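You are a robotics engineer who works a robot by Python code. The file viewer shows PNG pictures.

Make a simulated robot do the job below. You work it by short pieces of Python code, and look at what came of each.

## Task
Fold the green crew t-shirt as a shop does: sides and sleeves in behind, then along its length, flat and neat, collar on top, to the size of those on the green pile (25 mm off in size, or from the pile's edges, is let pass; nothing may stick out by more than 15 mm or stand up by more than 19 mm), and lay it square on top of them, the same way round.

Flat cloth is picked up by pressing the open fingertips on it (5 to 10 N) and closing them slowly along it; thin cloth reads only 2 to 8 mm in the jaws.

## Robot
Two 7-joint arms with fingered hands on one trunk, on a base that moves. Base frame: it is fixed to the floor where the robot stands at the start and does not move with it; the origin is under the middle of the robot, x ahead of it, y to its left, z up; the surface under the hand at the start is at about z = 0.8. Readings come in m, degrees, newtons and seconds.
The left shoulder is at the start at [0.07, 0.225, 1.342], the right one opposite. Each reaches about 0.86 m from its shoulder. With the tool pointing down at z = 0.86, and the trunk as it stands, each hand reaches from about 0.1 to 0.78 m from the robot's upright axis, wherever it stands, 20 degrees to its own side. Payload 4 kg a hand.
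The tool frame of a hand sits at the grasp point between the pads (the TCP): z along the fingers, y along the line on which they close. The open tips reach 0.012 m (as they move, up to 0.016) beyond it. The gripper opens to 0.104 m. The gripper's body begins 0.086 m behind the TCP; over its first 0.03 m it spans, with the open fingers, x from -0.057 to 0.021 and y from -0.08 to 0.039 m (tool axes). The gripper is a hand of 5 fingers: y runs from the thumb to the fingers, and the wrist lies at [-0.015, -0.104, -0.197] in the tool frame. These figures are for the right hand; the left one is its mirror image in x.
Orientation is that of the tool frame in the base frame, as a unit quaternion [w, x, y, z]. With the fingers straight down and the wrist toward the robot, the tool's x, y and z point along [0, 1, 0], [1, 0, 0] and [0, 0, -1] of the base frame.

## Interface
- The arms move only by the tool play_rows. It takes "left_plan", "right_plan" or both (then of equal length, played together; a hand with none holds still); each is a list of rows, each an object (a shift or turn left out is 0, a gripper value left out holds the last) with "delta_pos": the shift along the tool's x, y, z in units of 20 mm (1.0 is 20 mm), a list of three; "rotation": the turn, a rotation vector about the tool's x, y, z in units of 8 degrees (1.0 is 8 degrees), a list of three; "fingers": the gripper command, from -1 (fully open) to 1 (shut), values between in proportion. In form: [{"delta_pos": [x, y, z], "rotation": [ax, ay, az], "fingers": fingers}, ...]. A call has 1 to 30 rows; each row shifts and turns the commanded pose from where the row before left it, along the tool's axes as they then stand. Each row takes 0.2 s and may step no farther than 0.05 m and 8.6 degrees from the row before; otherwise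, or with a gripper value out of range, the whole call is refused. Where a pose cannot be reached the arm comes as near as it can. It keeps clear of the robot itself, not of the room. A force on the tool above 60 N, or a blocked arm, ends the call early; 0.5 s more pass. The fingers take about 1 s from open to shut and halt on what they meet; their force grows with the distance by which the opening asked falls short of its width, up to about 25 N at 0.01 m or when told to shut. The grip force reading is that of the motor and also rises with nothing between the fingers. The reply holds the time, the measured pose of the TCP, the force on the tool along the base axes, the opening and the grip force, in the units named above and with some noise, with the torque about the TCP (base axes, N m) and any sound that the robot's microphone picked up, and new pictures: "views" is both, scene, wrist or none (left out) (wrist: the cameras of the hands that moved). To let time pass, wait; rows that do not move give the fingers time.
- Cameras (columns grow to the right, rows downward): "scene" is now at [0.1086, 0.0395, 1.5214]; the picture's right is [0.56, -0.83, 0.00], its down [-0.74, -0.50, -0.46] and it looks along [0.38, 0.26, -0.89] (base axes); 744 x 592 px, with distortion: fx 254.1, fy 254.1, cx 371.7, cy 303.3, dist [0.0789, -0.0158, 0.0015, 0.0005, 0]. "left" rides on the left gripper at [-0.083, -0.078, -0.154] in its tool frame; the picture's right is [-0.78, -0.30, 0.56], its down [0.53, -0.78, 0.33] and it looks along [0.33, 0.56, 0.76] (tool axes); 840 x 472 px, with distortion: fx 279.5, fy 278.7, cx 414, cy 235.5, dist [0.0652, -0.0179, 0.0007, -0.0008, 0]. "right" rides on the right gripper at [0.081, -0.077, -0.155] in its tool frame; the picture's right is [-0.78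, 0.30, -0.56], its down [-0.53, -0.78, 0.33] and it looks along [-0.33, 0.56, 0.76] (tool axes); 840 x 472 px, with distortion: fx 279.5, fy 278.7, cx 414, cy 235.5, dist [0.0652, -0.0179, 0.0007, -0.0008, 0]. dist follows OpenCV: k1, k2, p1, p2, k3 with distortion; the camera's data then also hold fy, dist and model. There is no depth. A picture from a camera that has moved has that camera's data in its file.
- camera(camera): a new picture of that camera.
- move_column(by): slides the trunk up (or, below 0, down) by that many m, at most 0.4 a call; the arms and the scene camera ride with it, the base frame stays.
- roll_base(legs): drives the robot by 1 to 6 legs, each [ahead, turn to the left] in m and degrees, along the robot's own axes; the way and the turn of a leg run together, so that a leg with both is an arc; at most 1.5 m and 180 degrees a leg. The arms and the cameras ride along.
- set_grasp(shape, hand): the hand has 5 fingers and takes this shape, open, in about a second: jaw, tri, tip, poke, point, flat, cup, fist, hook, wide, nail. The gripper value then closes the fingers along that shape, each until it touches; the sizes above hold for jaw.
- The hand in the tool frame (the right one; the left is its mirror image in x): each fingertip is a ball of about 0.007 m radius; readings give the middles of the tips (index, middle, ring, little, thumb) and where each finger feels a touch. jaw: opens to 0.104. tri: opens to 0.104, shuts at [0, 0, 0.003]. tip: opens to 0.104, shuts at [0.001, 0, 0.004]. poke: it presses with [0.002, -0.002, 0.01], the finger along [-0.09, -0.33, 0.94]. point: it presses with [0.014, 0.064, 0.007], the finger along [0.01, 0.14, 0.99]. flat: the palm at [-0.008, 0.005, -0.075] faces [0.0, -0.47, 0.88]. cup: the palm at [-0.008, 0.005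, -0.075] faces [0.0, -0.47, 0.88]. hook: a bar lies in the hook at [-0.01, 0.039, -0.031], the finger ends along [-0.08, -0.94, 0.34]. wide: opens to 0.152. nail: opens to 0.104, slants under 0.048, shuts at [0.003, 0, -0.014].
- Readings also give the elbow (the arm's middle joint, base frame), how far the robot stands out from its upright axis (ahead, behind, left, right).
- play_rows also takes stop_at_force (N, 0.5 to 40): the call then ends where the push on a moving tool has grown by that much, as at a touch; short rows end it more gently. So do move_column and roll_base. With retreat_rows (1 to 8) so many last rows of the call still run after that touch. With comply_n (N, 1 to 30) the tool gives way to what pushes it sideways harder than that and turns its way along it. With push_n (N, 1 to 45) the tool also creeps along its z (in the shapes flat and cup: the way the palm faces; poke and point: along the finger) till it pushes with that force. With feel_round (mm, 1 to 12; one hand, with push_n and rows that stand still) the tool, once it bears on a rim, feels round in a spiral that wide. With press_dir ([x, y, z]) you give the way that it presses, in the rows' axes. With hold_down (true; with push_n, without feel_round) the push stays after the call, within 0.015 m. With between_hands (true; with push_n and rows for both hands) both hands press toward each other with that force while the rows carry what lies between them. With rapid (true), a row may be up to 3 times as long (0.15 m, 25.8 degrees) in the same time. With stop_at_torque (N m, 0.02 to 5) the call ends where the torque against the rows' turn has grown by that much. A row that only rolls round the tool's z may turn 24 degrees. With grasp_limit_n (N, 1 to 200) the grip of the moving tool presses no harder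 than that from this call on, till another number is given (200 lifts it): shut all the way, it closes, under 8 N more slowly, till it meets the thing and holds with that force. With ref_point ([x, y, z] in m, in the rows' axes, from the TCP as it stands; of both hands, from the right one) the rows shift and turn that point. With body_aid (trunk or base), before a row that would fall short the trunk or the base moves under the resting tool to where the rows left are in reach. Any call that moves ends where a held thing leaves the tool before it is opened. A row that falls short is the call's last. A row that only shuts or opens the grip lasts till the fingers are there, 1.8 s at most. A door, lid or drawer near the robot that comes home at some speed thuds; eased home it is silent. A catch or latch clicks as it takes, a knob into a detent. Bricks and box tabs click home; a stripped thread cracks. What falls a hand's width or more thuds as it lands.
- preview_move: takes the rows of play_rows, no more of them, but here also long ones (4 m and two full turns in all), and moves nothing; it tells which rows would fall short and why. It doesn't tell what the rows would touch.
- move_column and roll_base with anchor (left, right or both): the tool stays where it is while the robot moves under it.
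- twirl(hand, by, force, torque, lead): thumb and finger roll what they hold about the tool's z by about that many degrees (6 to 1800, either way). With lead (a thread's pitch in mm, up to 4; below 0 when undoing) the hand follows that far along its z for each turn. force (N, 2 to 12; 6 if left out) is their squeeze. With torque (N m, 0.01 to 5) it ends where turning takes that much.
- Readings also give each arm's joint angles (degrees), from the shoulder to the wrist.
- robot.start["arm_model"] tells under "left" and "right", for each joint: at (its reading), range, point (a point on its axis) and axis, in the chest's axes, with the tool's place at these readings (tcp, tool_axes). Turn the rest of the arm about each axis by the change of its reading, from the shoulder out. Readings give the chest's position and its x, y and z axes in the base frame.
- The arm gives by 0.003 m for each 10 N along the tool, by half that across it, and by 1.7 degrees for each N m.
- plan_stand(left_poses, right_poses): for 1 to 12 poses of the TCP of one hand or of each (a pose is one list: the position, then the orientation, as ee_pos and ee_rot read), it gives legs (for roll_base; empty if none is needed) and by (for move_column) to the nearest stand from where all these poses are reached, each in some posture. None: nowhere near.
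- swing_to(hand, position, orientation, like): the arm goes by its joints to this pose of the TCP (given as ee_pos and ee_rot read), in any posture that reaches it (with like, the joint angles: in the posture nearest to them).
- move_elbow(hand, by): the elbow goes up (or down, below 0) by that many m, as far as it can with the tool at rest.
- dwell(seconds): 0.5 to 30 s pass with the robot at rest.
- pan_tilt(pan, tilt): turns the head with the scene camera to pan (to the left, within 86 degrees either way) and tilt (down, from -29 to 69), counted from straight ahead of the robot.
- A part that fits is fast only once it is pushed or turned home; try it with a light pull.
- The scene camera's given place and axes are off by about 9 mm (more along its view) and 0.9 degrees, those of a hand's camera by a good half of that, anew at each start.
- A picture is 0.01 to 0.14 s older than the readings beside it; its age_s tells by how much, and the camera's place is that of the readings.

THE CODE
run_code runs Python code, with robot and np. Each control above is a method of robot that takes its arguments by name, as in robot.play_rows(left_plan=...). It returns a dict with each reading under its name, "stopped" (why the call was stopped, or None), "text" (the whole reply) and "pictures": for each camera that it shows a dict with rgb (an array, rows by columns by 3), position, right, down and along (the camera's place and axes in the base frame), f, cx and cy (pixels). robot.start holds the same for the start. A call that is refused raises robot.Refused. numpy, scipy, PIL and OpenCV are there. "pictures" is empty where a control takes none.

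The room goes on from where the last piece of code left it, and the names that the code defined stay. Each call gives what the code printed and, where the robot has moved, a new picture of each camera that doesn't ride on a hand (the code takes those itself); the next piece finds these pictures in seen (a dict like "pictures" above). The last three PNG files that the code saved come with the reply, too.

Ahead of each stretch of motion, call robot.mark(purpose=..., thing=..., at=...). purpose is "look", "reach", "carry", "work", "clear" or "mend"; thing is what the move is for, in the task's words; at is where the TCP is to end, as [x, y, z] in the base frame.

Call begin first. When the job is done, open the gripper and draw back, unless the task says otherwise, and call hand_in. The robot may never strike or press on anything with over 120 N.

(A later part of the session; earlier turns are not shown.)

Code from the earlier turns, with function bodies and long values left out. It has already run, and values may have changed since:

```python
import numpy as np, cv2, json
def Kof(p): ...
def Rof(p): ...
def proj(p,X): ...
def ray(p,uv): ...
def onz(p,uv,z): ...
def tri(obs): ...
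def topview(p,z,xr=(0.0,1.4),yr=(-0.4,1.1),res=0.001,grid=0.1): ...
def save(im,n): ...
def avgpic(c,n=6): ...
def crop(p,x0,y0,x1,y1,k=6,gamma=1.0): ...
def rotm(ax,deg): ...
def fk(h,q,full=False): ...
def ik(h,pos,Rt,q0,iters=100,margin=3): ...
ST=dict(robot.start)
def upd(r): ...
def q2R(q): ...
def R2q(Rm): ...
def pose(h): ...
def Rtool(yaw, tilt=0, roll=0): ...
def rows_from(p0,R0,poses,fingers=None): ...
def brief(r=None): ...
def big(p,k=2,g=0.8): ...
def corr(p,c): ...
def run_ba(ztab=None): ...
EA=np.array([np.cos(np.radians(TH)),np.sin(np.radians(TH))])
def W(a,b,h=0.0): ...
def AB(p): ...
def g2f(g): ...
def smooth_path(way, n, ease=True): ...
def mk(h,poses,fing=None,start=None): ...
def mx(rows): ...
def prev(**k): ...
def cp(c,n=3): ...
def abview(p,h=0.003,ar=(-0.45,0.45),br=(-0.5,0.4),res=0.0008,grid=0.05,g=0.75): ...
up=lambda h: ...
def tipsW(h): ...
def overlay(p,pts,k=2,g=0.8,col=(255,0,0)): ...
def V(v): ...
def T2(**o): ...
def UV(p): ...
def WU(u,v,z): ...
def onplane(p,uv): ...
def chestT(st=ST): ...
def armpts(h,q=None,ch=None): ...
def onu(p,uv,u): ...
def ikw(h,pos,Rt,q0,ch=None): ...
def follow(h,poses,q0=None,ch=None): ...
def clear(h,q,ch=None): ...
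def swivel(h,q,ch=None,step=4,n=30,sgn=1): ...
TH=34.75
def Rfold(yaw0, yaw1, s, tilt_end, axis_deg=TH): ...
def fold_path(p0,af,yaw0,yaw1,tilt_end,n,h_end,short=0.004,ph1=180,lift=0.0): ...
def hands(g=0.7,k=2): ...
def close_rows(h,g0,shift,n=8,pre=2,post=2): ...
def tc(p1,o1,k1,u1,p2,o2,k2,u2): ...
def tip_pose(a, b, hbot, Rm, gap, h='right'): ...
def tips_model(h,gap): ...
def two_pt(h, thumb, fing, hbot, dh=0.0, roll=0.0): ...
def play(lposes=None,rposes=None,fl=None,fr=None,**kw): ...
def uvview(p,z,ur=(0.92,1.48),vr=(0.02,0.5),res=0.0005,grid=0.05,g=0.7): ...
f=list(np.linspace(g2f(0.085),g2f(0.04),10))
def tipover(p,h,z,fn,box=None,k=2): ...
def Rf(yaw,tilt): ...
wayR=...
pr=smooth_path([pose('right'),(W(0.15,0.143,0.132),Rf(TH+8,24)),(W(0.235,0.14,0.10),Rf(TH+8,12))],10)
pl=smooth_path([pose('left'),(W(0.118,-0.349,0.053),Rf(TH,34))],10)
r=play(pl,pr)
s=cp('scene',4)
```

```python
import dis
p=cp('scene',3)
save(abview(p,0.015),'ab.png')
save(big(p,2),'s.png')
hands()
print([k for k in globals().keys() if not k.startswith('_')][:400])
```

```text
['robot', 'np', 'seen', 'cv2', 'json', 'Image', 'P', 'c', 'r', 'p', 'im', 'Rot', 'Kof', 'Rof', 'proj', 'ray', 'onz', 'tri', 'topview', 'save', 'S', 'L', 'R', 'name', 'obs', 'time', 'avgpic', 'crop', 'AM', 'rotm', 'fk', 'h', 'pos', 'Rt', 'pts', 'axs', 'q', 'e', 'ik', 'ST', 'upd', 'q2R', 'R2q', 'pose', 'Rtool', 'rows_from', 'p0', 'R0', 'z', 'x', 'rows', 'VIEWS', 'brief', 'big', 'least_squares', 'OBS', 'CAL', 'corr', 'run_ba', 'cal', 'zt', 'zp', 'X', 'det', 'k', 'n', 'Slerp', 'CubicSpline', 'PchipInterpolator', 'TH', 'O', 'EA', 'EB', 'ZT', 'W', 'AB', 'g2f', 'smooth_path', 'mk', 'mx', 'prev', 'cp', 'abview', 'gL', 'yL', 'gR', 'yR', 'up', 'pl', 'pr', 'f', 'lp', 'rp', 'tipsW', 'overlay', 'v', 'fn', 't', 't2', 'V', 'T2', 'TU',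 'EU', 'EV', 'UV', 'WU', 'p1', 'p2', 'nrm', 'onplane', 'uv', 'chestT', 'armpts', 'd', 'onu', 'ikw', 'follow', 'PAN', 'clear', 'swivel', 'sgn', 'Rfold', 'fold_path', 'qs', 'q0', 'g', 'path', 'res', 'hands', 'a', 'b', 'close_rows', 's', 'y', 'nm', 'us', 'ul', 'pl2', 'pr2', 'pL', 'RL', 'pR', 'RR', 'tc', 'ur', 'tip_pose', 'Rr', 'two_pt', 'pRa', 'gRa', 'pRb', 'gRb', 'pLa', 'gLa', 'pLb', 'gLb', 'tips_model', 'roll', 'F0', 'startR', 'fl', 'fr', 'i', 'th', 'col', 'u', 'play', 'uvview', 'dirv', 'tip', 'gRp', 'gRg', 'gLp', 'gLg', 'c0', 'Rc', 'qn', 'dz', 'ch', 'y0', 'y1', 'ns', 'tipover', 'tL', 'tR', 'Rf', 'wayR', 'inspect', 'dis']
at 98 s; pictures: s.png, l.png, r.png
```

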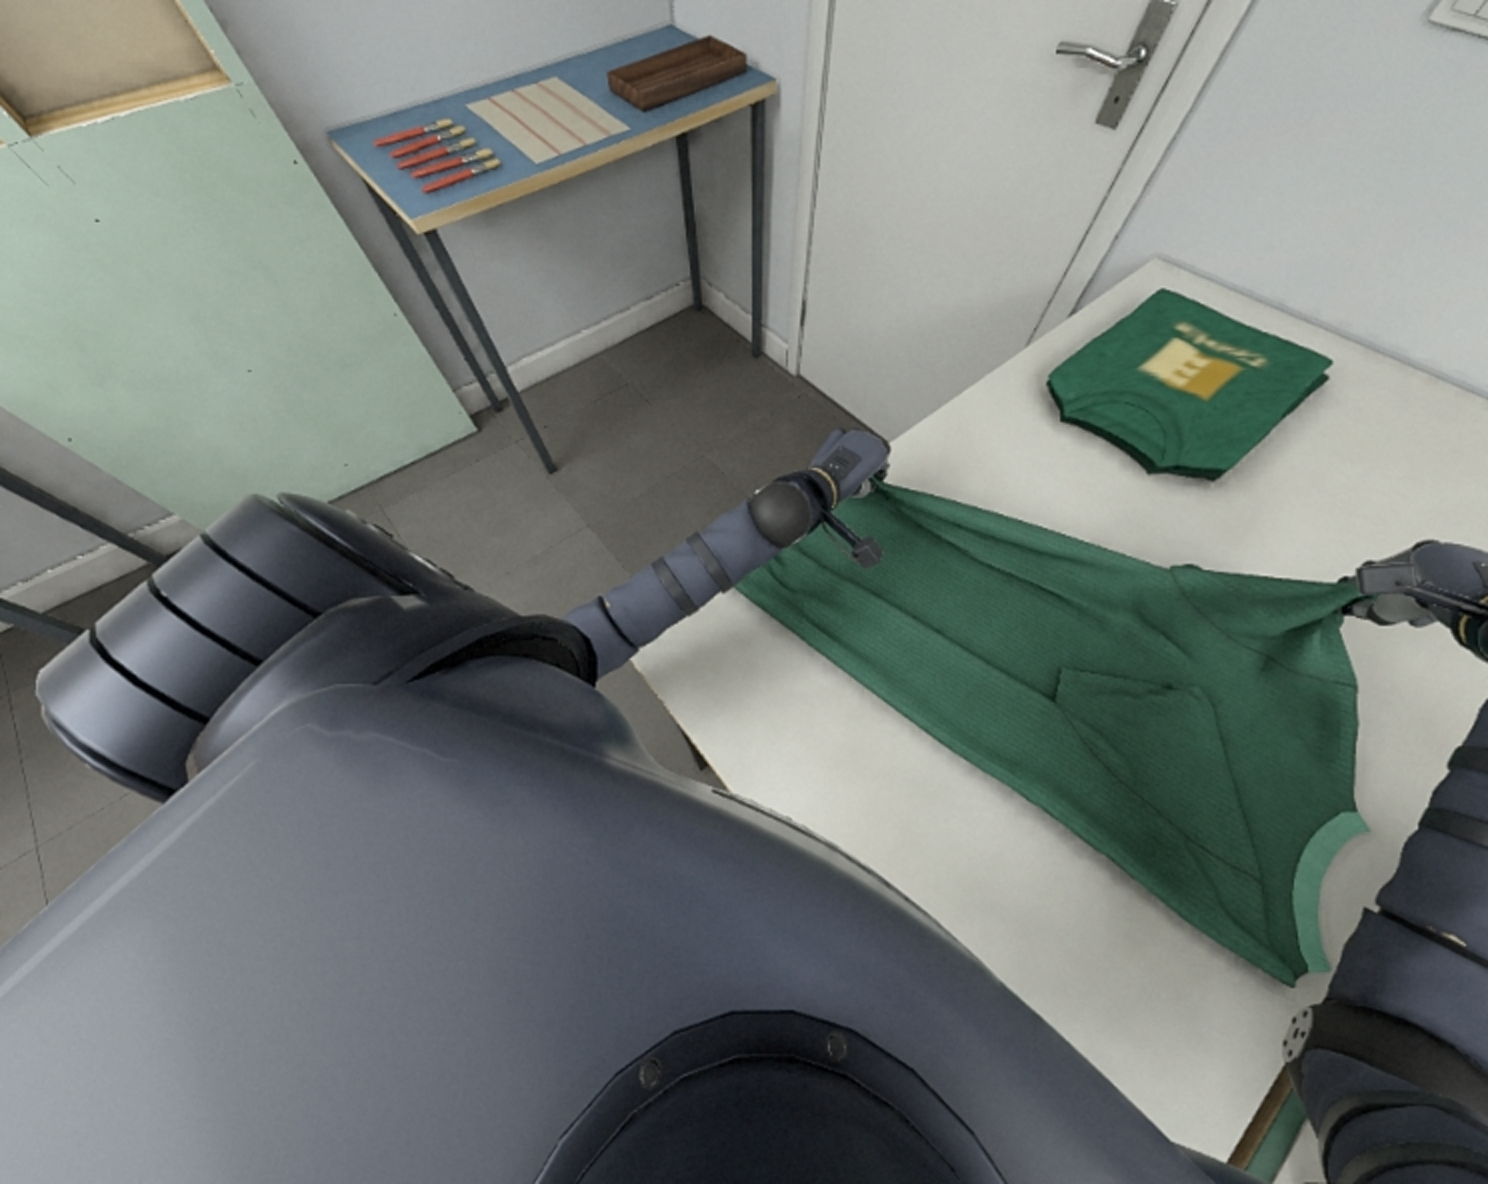

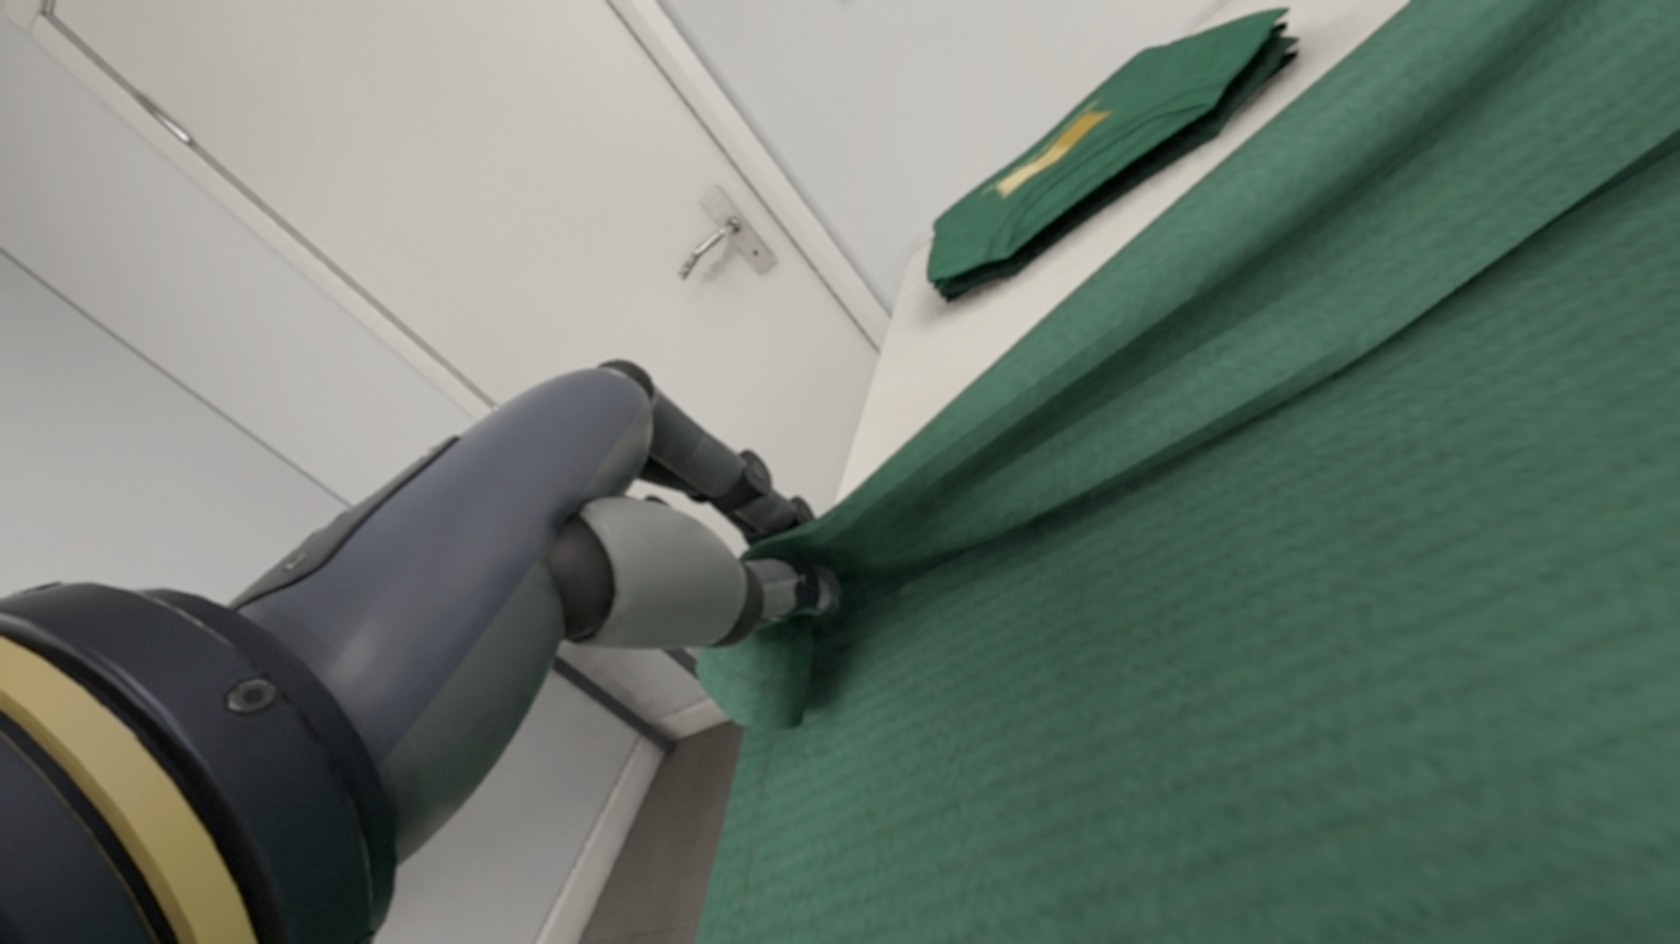

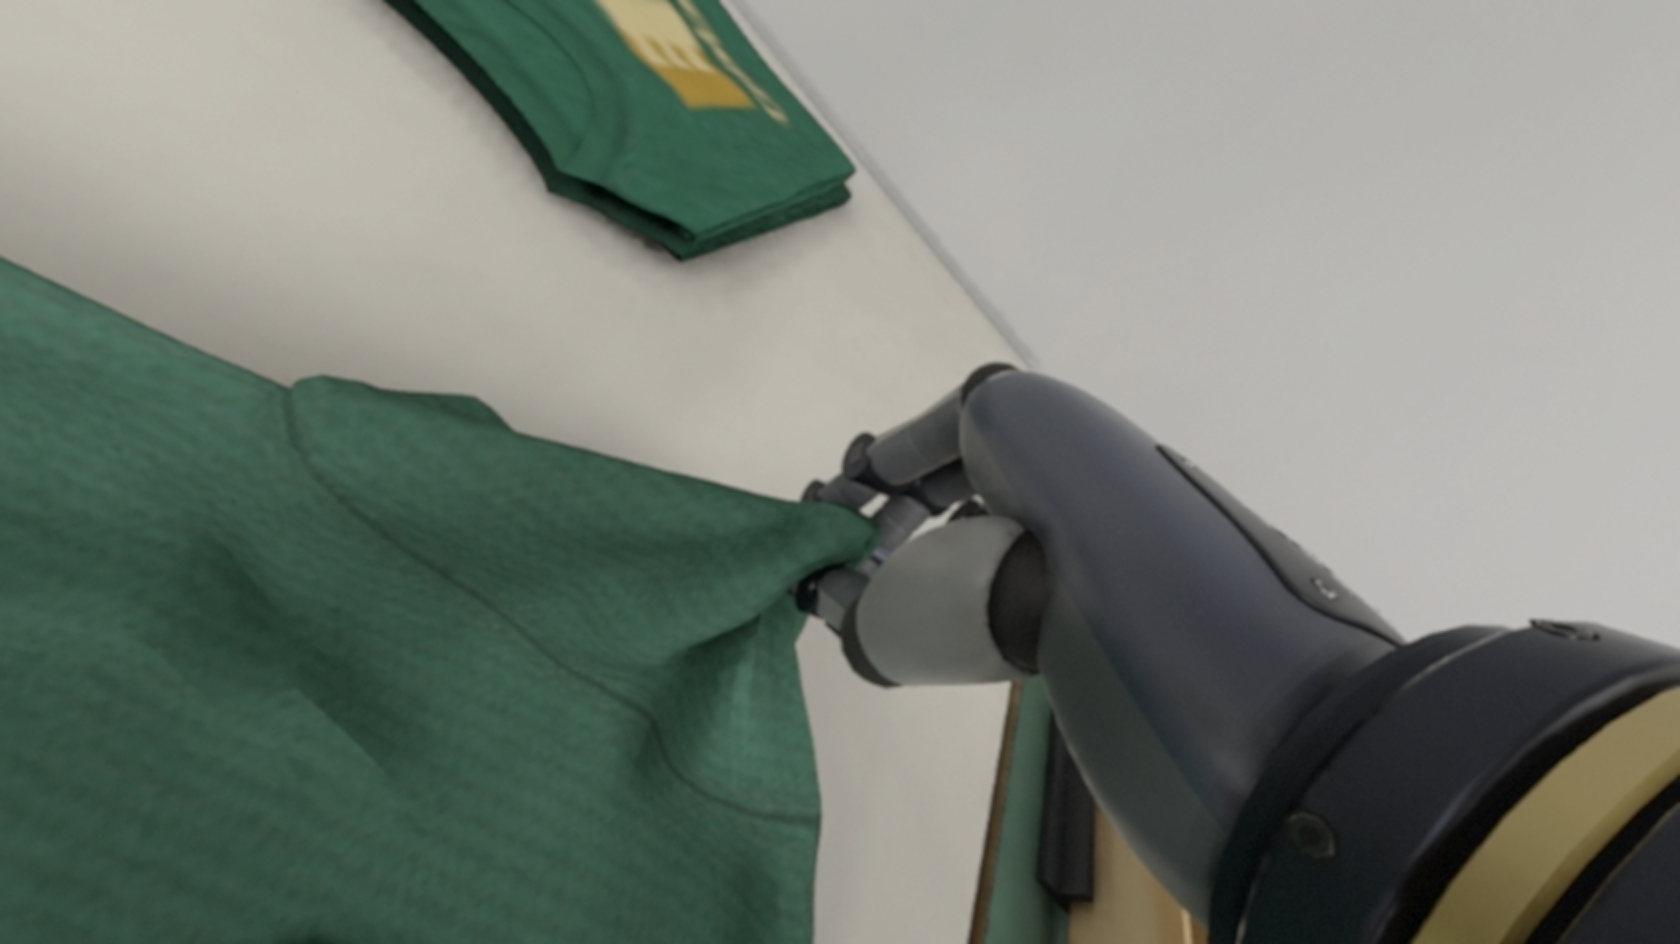

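View ab.png

```text
The path ab.png is not an absolute path, it should start with `/`. Maybe you meant /ab.png?
```

```python
import os
print(os.getcwd())
save(abview(p,0.008,ar=(-0.25,0.45),br=(-0.5,0.4),res=0.0007),'ab.png')
for h in ['left','right']:
    print(h,[np.round(AB(t),3).tolist() for t in tipsW(h)])
print(ST.keys())
print(wayR if 'wayR' in globals() else None)
```

```text
/workdir/runs/start0
left [[0.125, -0.343, 0.053], [0.124, -0.354, 0.05], [0.118, -0.377, 0.053], [0.113, -0.39, 0.064], [0.114, -0.349, 0.045]]
right [[0.248, 0.128, 0.097], [0.239, 0.149, 0.098], [0.24, 0.166, 0.101], [0.242, 0.182, 0.114], [0.235, 0.135, 0.1]]
dict_keys(['stopped', 'text', 'time_s', 'left_ee_pos', 'left_ee_rot', 'left_wrist_force', 'left_ft_torque', 'left_finger_gap', 'left_gripper_force', 'left_shape', 'left_fingertips', 'left_joint angles', 'left_elbow', 'right_ee_pos', 'right_ee_rot', 'right_wrist_force', 'right_ft_torque', 'right_finger_gap', 'right_gripper_force', 'right_shape', 'right_fingertips', 'right_joint angles', 'right_elbow', 'trunk travel left (down, up)', 'robot x, y, heading', 'stands out', 'chest position', 'chest axes', 'head pan, tilt', 'pictures', 'arm_model', "left joints allow a turn about the tool's z of", "right joints allow a turn about the tool's z of", 'left_mean force', 'right_mean force', 'right_touch', 'stopped in row 3 (right hand)', 'stops so far', 'stopped in leg 1', 'stopped in row 8 (right hand)'])
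[(array([0.8141, 0.3189, 0.8757]), array([[-9.64094093e-01,  2.65260011e-01,  1.26375202e-02],
       [ 2.65559809e-01,  9.62862919e-01,  4.87133134e-02],
       [ 7.53494405e-04,  5.03202351e-02, -9.98732850e-01]])), (array([0.79315252, 0.29265846, 0.9225    ]), array([[-0.83161007,  0.53671951,  0.14267749],
       [ 0.55153715,  0.82825718,  0.0989789 ],
       [-0.06504975,  0.16100379, -0.98480775]])), (array([0.7595317 , 0.26568366, 0.9385    ]), array([[-0.72000995,  0.6458475 ,  0.25390287],
       [ 0.69098323,  0.70108297,  0.17613869],
       [-0.06424825,  0.30226423, -0.95105652]])), (array([0.71269782, 0.23319384, 0.9185    ]), array([[-0.66541567,  0.63908273,  0.38573987],
       [ 0.74360807,  0.61273056,  0.26759727],
       [-0.06533781,  0.4649027 , -0.88294759]])), (array([0.66750724, 0.20184402, 0.8785    ]), array([[-0.65455953,  0.56183731,  0.50585637],
       [ 0.75113924,  0.5591435 ,  0.35092505],
       [-0.08568352,  0.6096699 , -0.78801075]])), (array([0.64285783, 0.18474412, 0.8455    ]), array([[-0.64530807,  0.49600973,  0.58099212],
       [ 0.75755721,  0.51347729,  0.40304858],
       [-0.09841024,  0.70022527, -0.70710678]]))]
at 98 s; pictures: ab.png
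```

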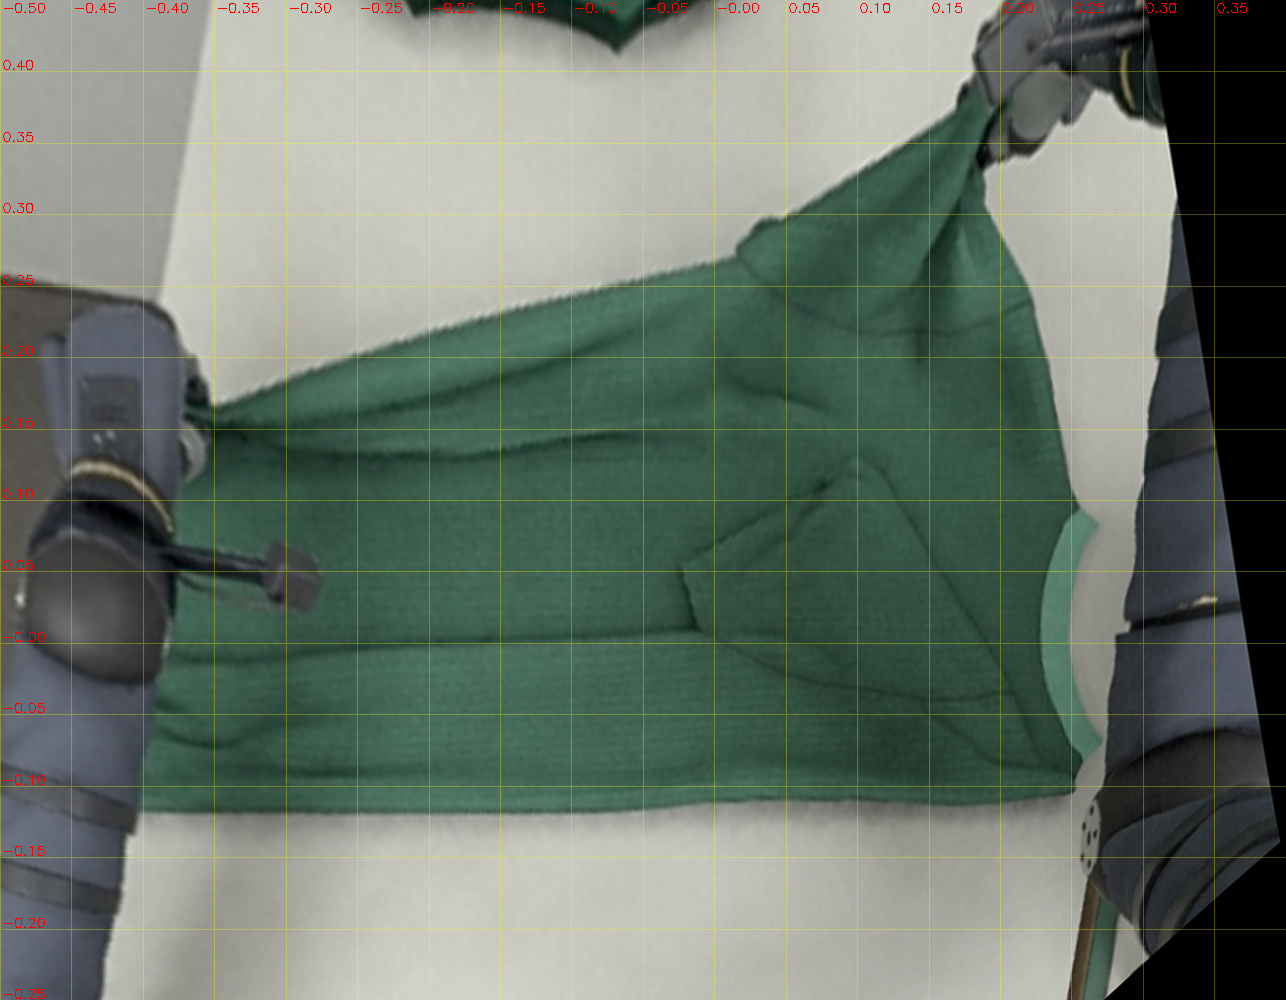

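```python
pR,RR=pose('right'); pL,RL=pose('left')
wayR=[(pR,RR),(W(0.19,0.147,0.119),Rf(TH+8,20)),(W(0.14,0.151,0.122),Rf(TH+8,29)),(W(0.09,0.152,0.10),Rf(TH+8,38)),(W(0.052,0.152,0.062),Rf(TH+8,45))]
wayL=[(pL,RL),(W(0.108,-0.351,0.049),Rf(TH,39)),(W(0.096,-0.353,0.042),Rf(TH,45))]
rp=smooth_path(wayR,14); lp=smooth_path(wayL,14)
print(prev(left_plan=mk('left',lp),right_plan=mk('right',rp)))
qs=follow('right',rp)
try:
    print([round(clear('right',q),3) for q in (qs[0] if isinstance(qs,tuple) else qs)])
except Exception as e: print('x',e, type(qs), qs[:2])
```

```text
{'left_plan': (np.float64(0.002), np.float64(1.0)), 'right_plan': (np.float64(0.019), np.float64(3.3))} every row is in reach
left fingertips at the last pose, as now bent (base frame): [[0.455, 0.629, 0.843], [0.447, 0.638, 0.841], [0.429, 0.652, 0.843], [0.415, 0.66, 0.853], [0.443, 0.628, 0.833]]
right fingertips at the last pose, as now bent (base frame): [[0.701, 0.205, 0.867], [0.706, 0.183, 0.864], [0.715, 0.169, 0.866], [0.719, 0.153, 0.878], [0.694, 0.192, 0.863]]
None
x operands could not be broadcast together with shapes (3,) (7,)  <class 'list'> [(array([ 25.69290774,  24.08122237,  -3.27712466,  92.80168273,
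        21.21472643, -66.48232208,   2.70581057]), np.float64(7.870586385931723e-07)), (array([ 23.04125691,  24.62392252,  -2.14999527,  96.61498567,
        21.16131064, -65.96244597,   3.2825657 ]), np.float64(1.385172540120455e-06))]
at 98 s; pictures: scene
```

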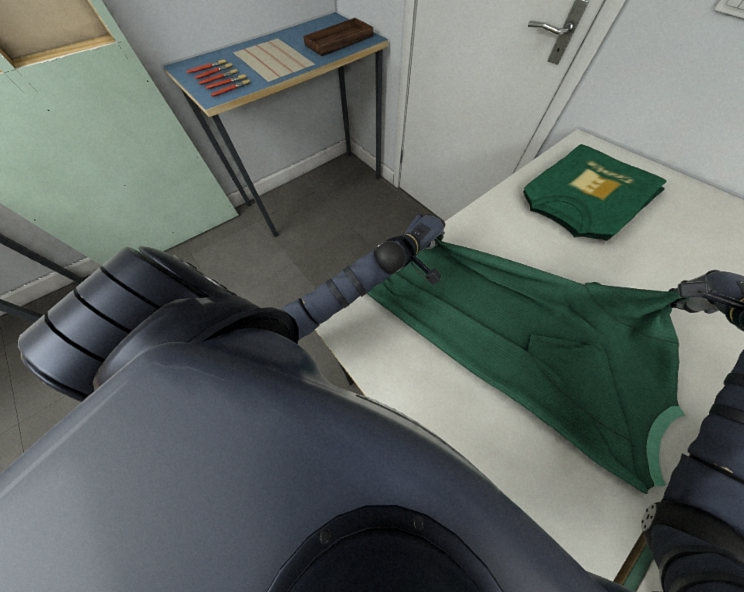

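```python
cl=[round(float(clear('right',q)),3) for q,e in qs]; print(cl)
if min(cl)>0.10:
    robot.mark(purpose='work',thing='green t-shirt (far side and sleeve)',at=[float(x) for x in rp[-1][0]])
    r=play(lp,rp)
    brief(r)
    p=cp('scene',3)
    save(abview(p,0.012,ar=(-0.25,0.35),br=(-0.5,0.4),res=0.0007),'ab.png')
    hands()
```

```text
[0.141, 0.138, 0.134, 0.131, 0.128, 0.126, 0.128, 0.133, 0.142, 0.148, 0.153, 0.157, 0.162, 0.166]
t 100.9 stopped None base [0.1282, 0.115, 41.8] chest [0.1265, 0.1131, 1.2125]
left [0.445  0.6286 0.8431] F [-0.3, -1.1, -0.4] gap 0.0 grip 24.8 q [-2.9, 13.4, -14.0, 103.7, -19.2, -18.6, 31.7]
right [0.6967 0.1888 0.8636] F [0.7, -0.8, 0.8] gap 0.0 grip 25.5 q [-25.4, 15.7, 10.0, 119.9, 12.2, -14.4, 0.7]
at 102 s; pictures: scene, ab.png, l.png, r.png
```

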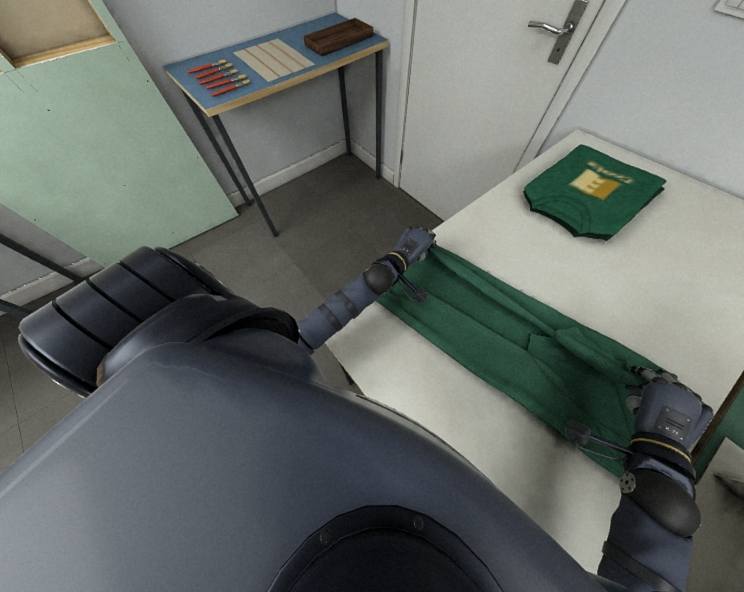

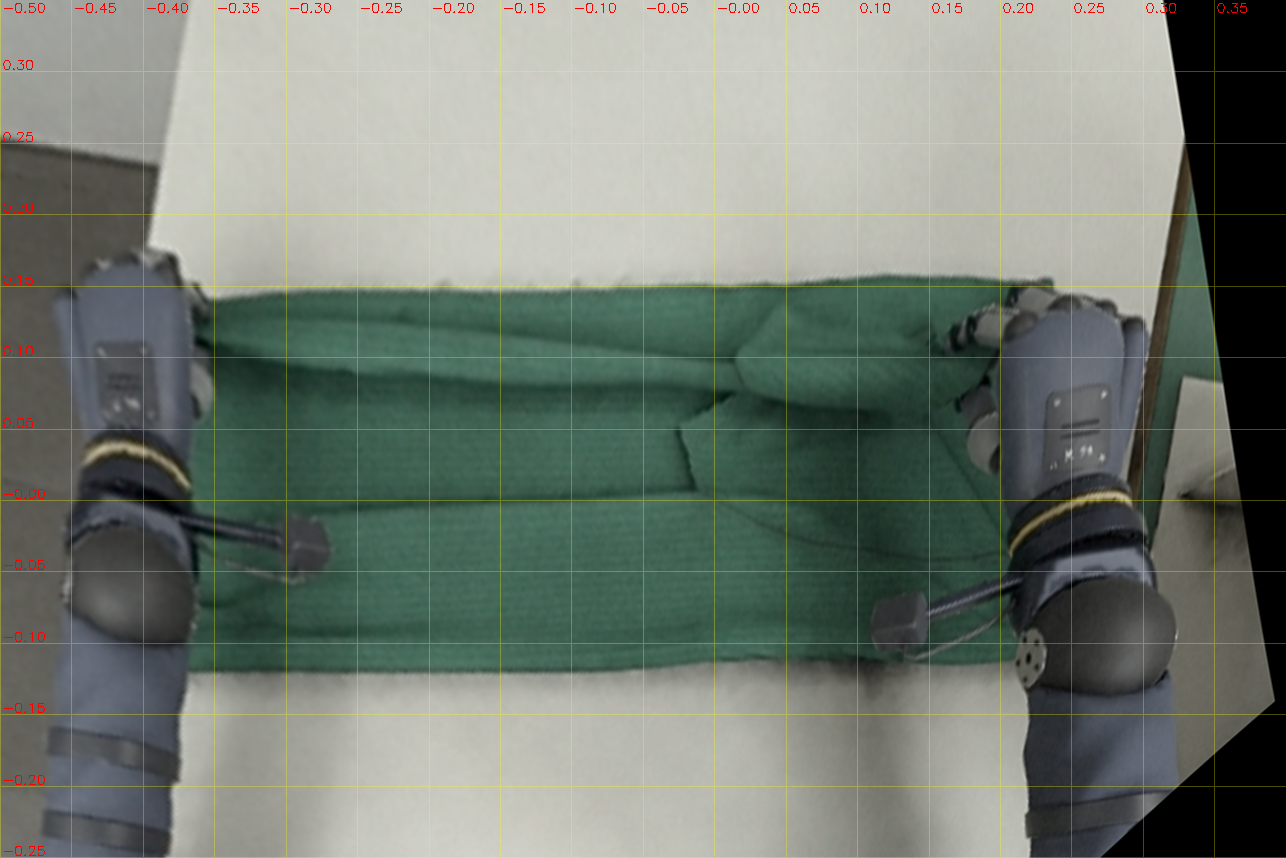

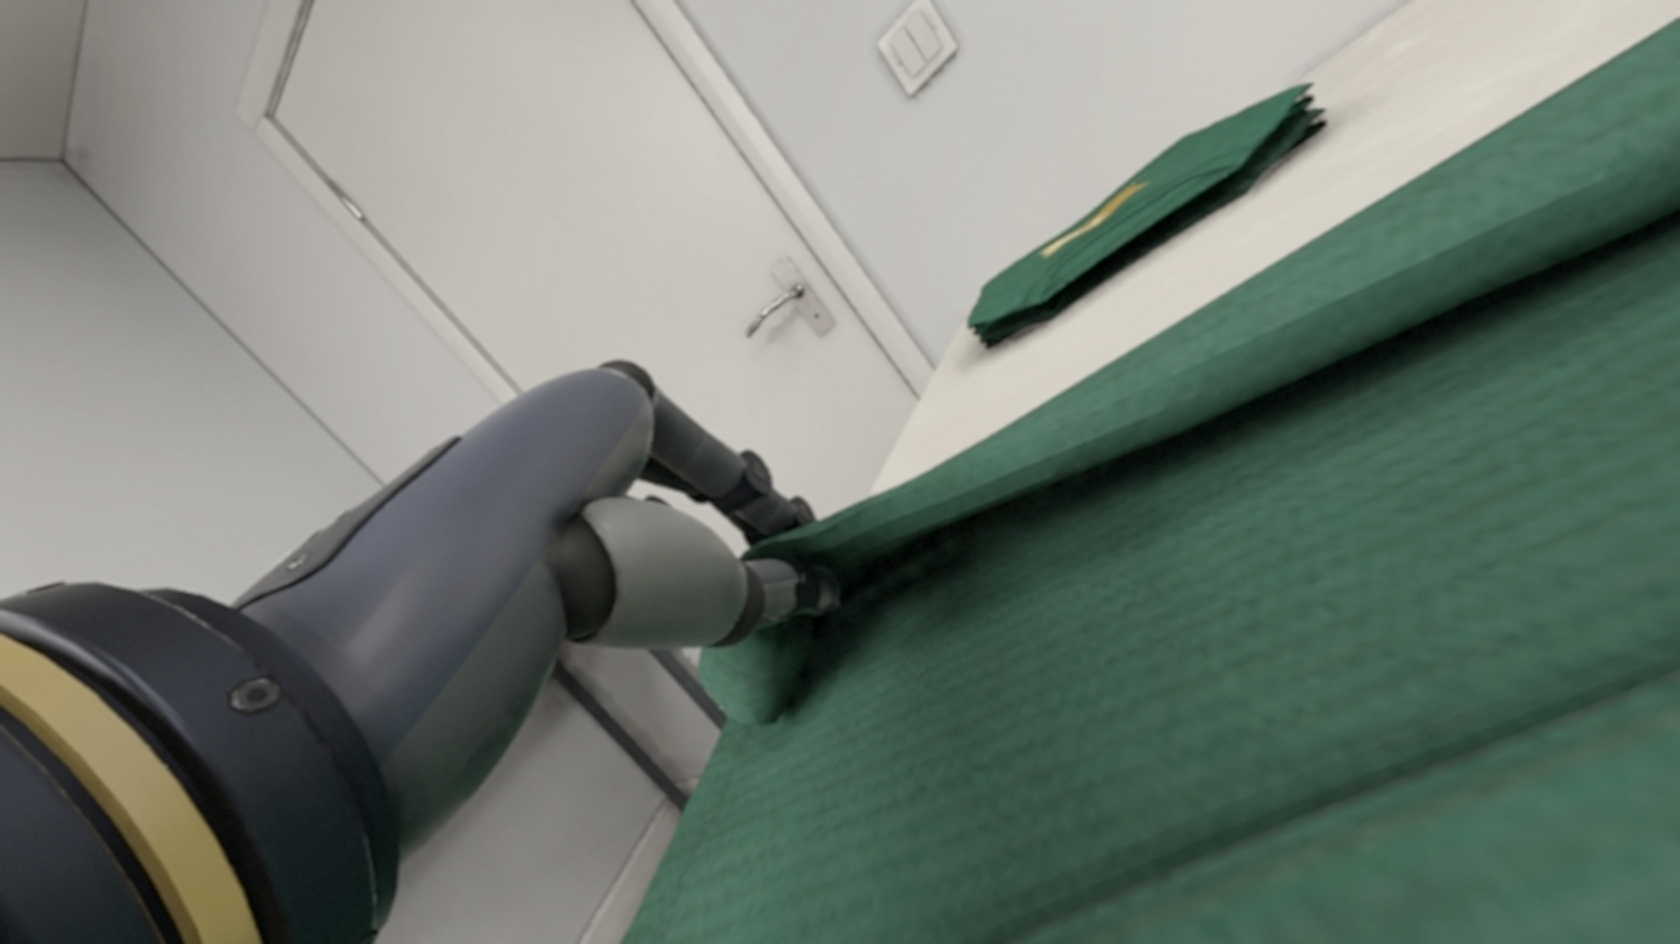

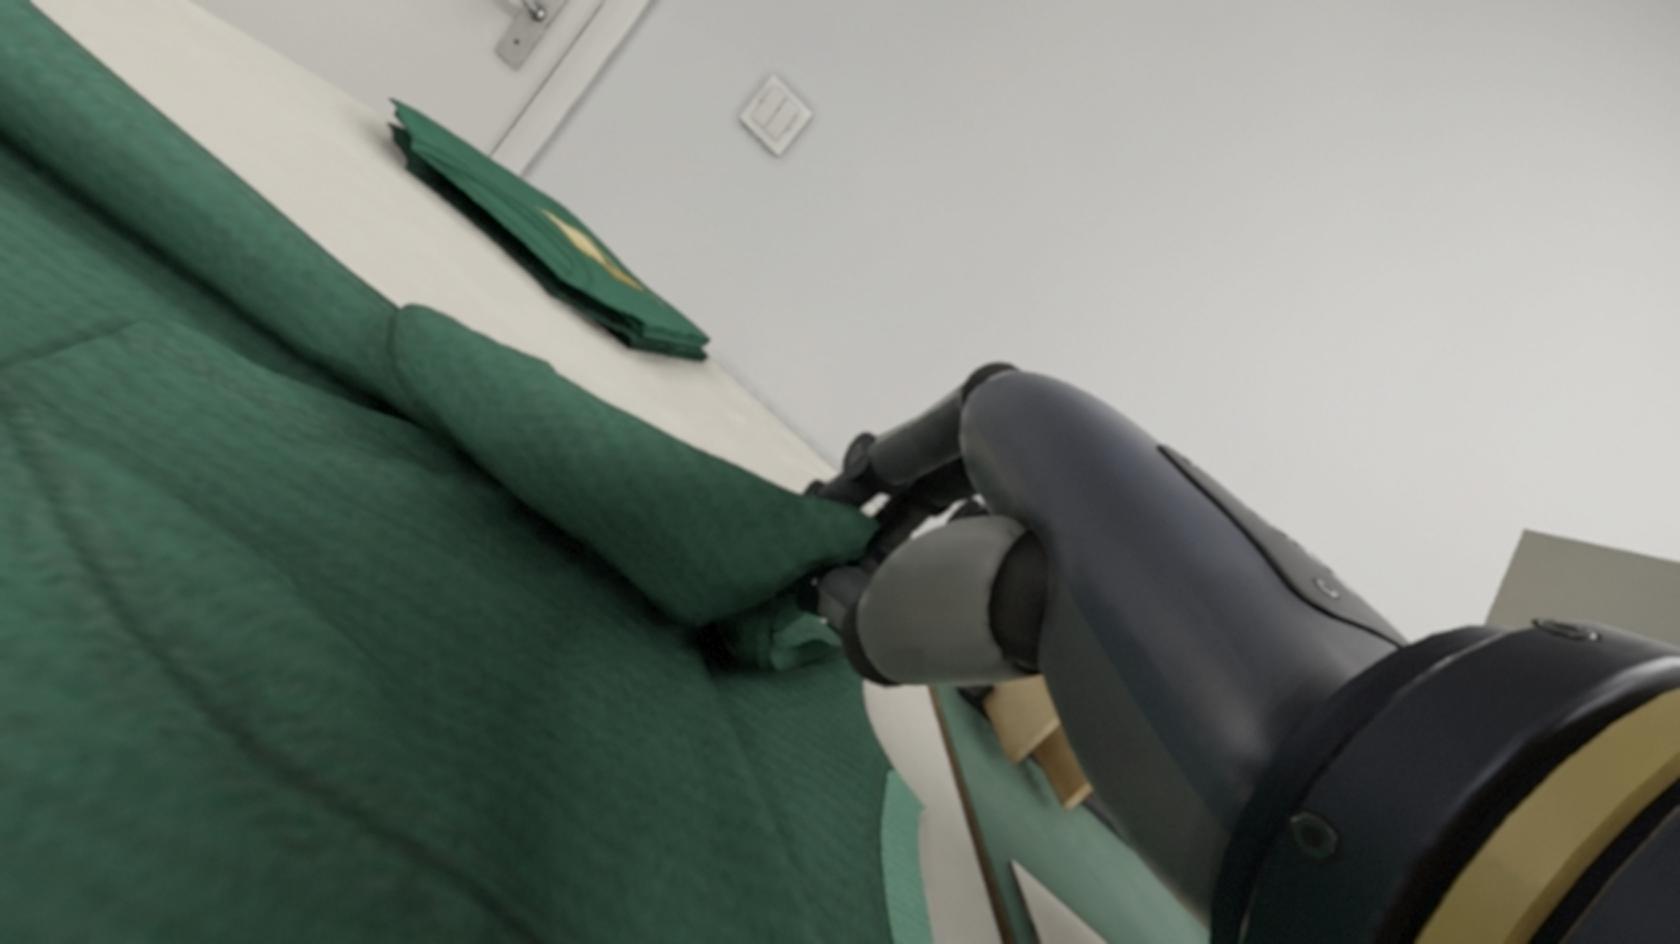

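```python
pR,RR=pose('right'); pL,RL=pose('left')
rp=smooth_path([(pR,RR),(W(0.024,0.154,0.044),Rf(TH+8,47))],6)
lp=smooth_path([(pL,RL),(W(0.089,-0.355,0.033),Rf(TH,47))],6)
robot.mark(purpose='work',thing='green t-shirt (far side and sleeve)',at=[float(x) for x in rp[-1][0]])
r=play(lp,rp)
brief(r)
p=cp('scene',3)
save(abview(p,0.012,ar=(-0.25,0.35),br=(-0.5,0.4),res=0.0007),'ab.png')
hands()
```

```text
t 103.6 stopped None base [0.1282, 0.115, 41.8] chest [0.1269, 0.1134, 1.2125]
left [0.4383 0.6271 0.833 ] F [0.7, -1.7, -0.1] gap 0.0 grip 25.2 q [-5.4, 10.9, -11.3, 101.8, -21.8, -11.7, 31.6]
right [0.6751 0.1721 0.844 ] F [0.7, 0.7, 1.0] gap 0.0 grip 24.5 q [-30.8, 14.4, 10.0, 118.7, 11.8, -6.2, 0.1]
at 104 s; pictures: scene, ab.png, l.png, r.png
```

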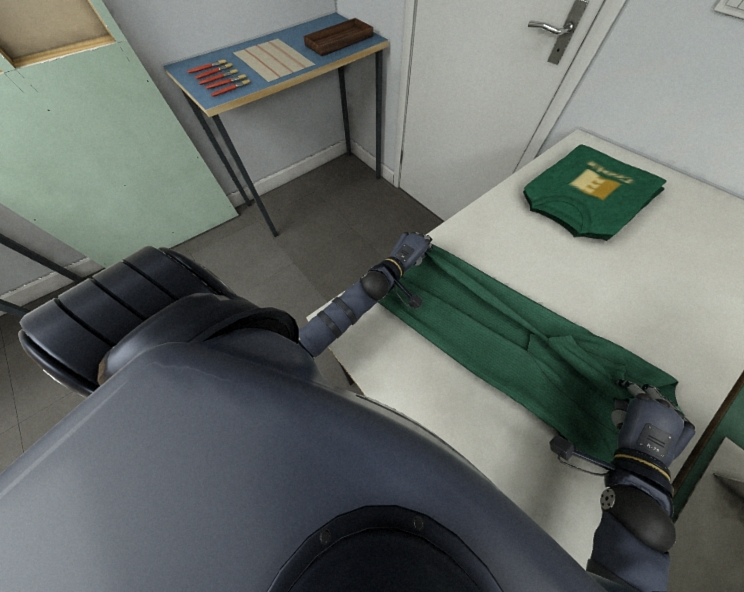

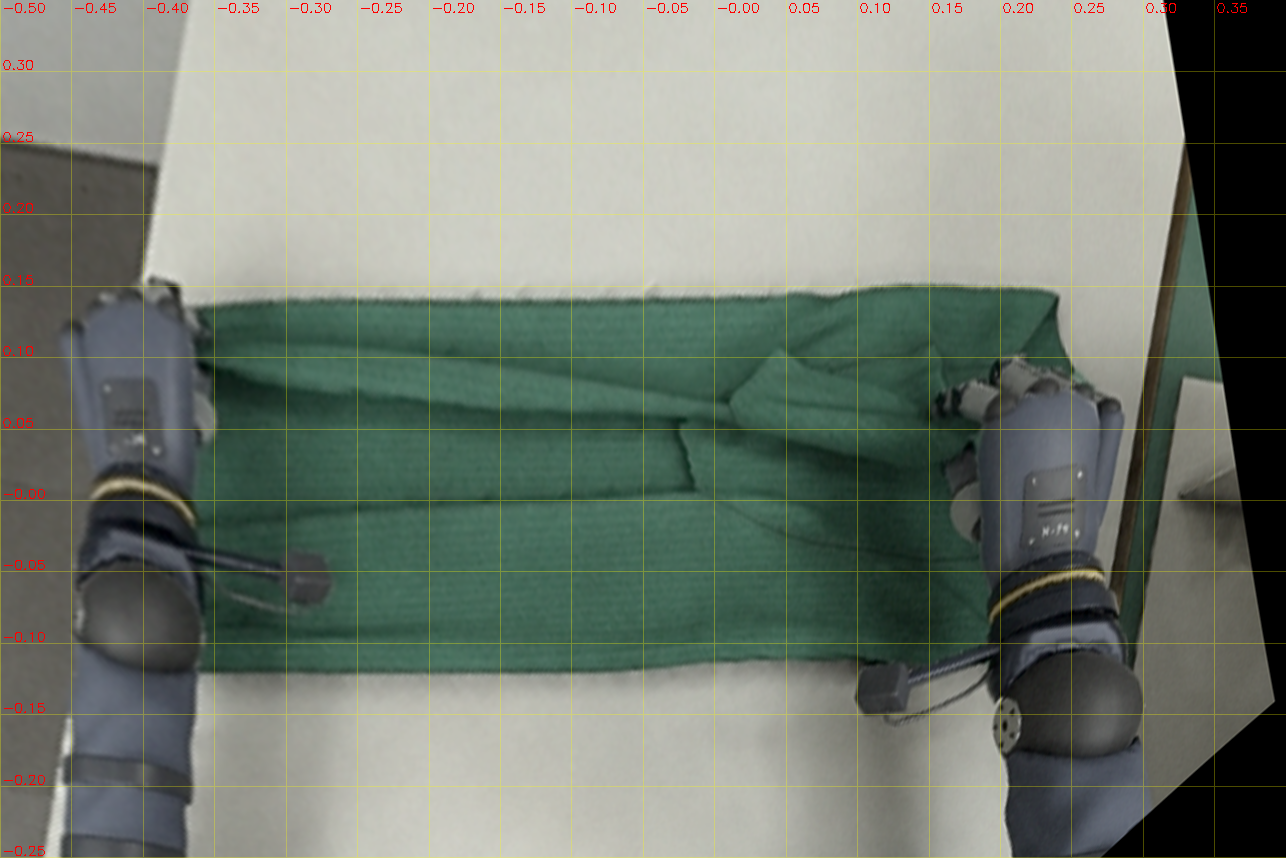

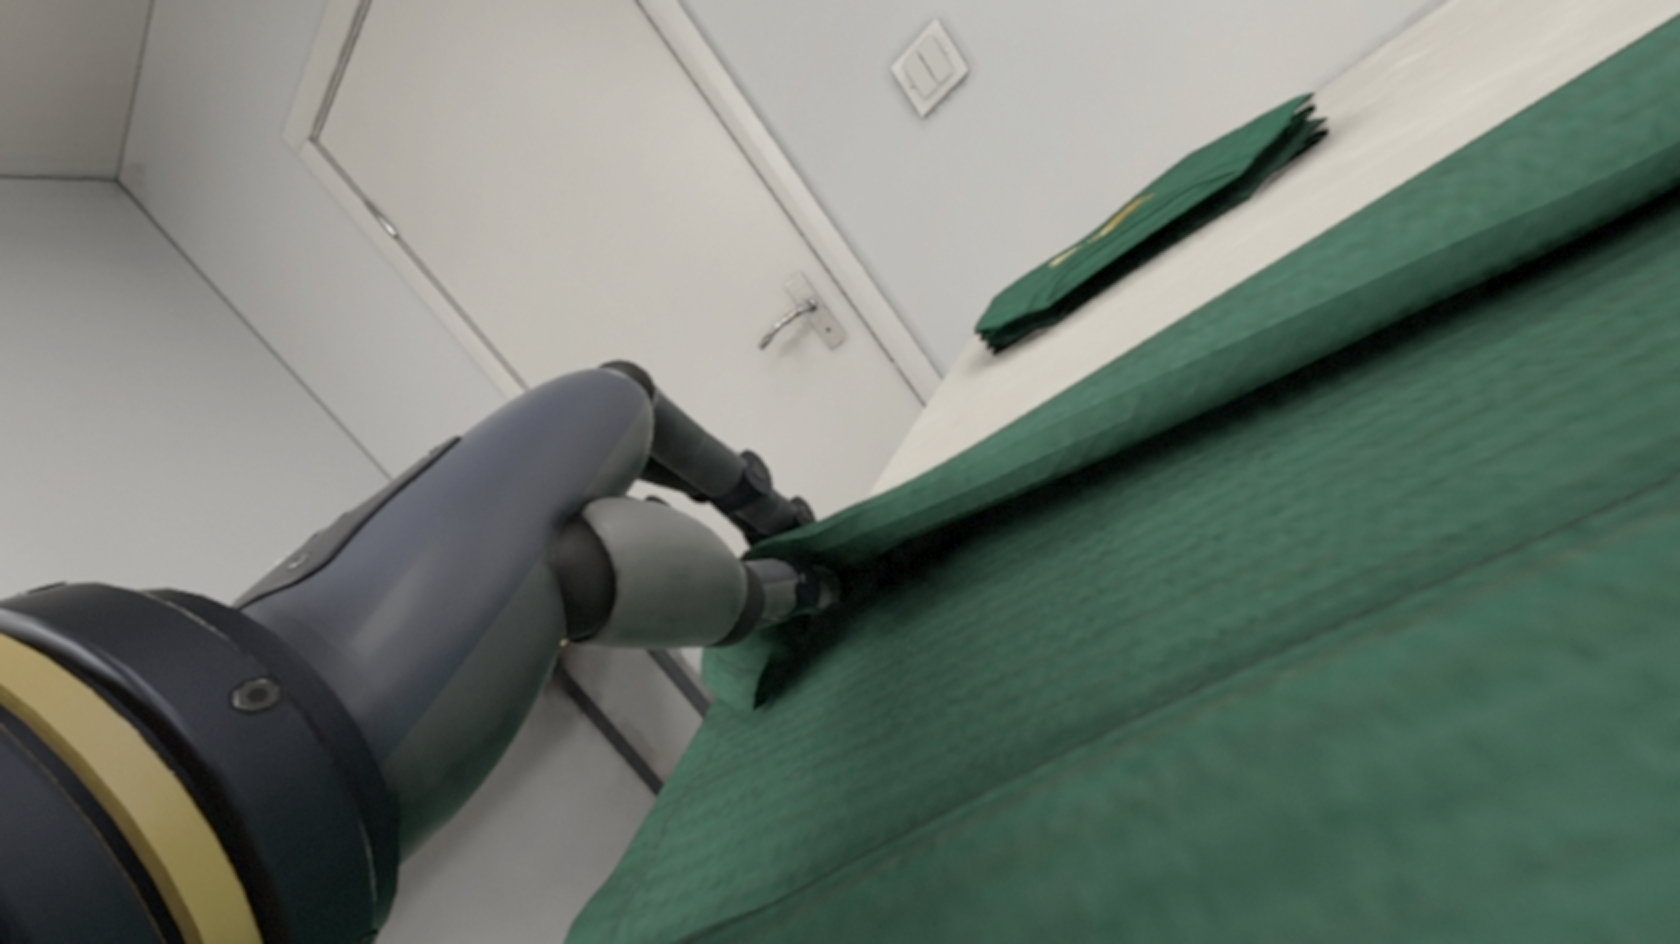

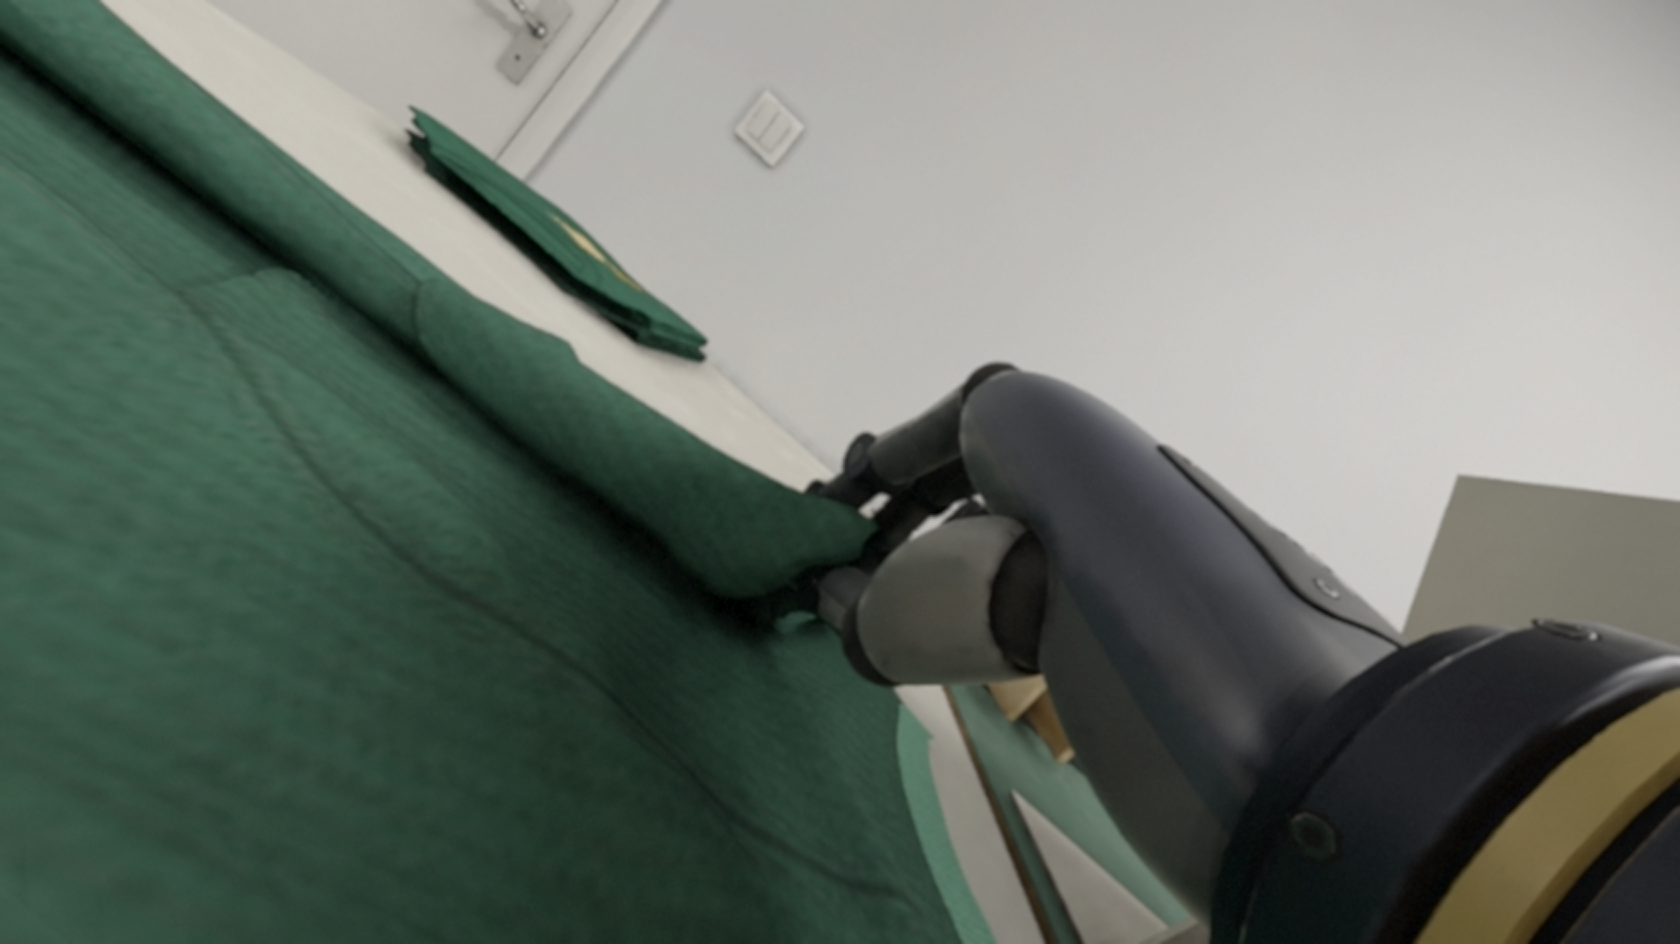

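```python
pR,RR=pose('right'); pL,RL=pose('left')
def rel(p,R,pend,Rend):
    a=smooth_path([(p,R),(p+R[:,1]*0.004+np.array([0,0,0.006]),R)],4)
    b=smooth_path([a[-1],(a[-1][0]+np.array([0,0,0.022])-0.012*EA,R),(pend,Rend)],8)
    return a+b
rp=rel(pR,RR,W(0.04,0.145,0.095),Rf(TH+4,15))
lp=rel(pL,RL,W(0.09,-0.35,0.085),Rf(TH,15))
f=[g2f(0.018),g2f(0.03),g2f(0.04),g2f(0.04)]+[g2f(0.04)]*3+[g2f(0.05)]*5
print(prev(left_plan=mk('left',lp,f),right_plan=mk('right',rp,f)))
robot.mark(purpose='clear',thing='green t-shirt (far side and sleeve)',at=[float(x) for x in rp[-1][0]])
r=play(lp,rp,f,f)
brief(r)
p=cp('scene',3)
save(abview(p,0.012,ar=(-0.25,0.35),br=(-0.5,0.4),res=0.0007),'ab.png')
hands()
```

```text
Traceback (most recent call last):
  File "code62", line 7, in <module>
    rp=rel(pR,RR,W(0.04,0.145,0.095),Rf(TH+4,15))
  File "code62", line 5, in rel
    b=smooth_path([a[-1],(a[-1][0]+np.array([0,0,0.022])-0.012*EA,R),(pend,Rend)],8)
                          ~~~~~~~~~~~~~~~~~~~~~~~~~~~~~~^~~~~~~~~
ValueError: operands could not be broadcast together with shapes (3,) (2,)
at 104 s; pictures: none, as the robot has not moved
```

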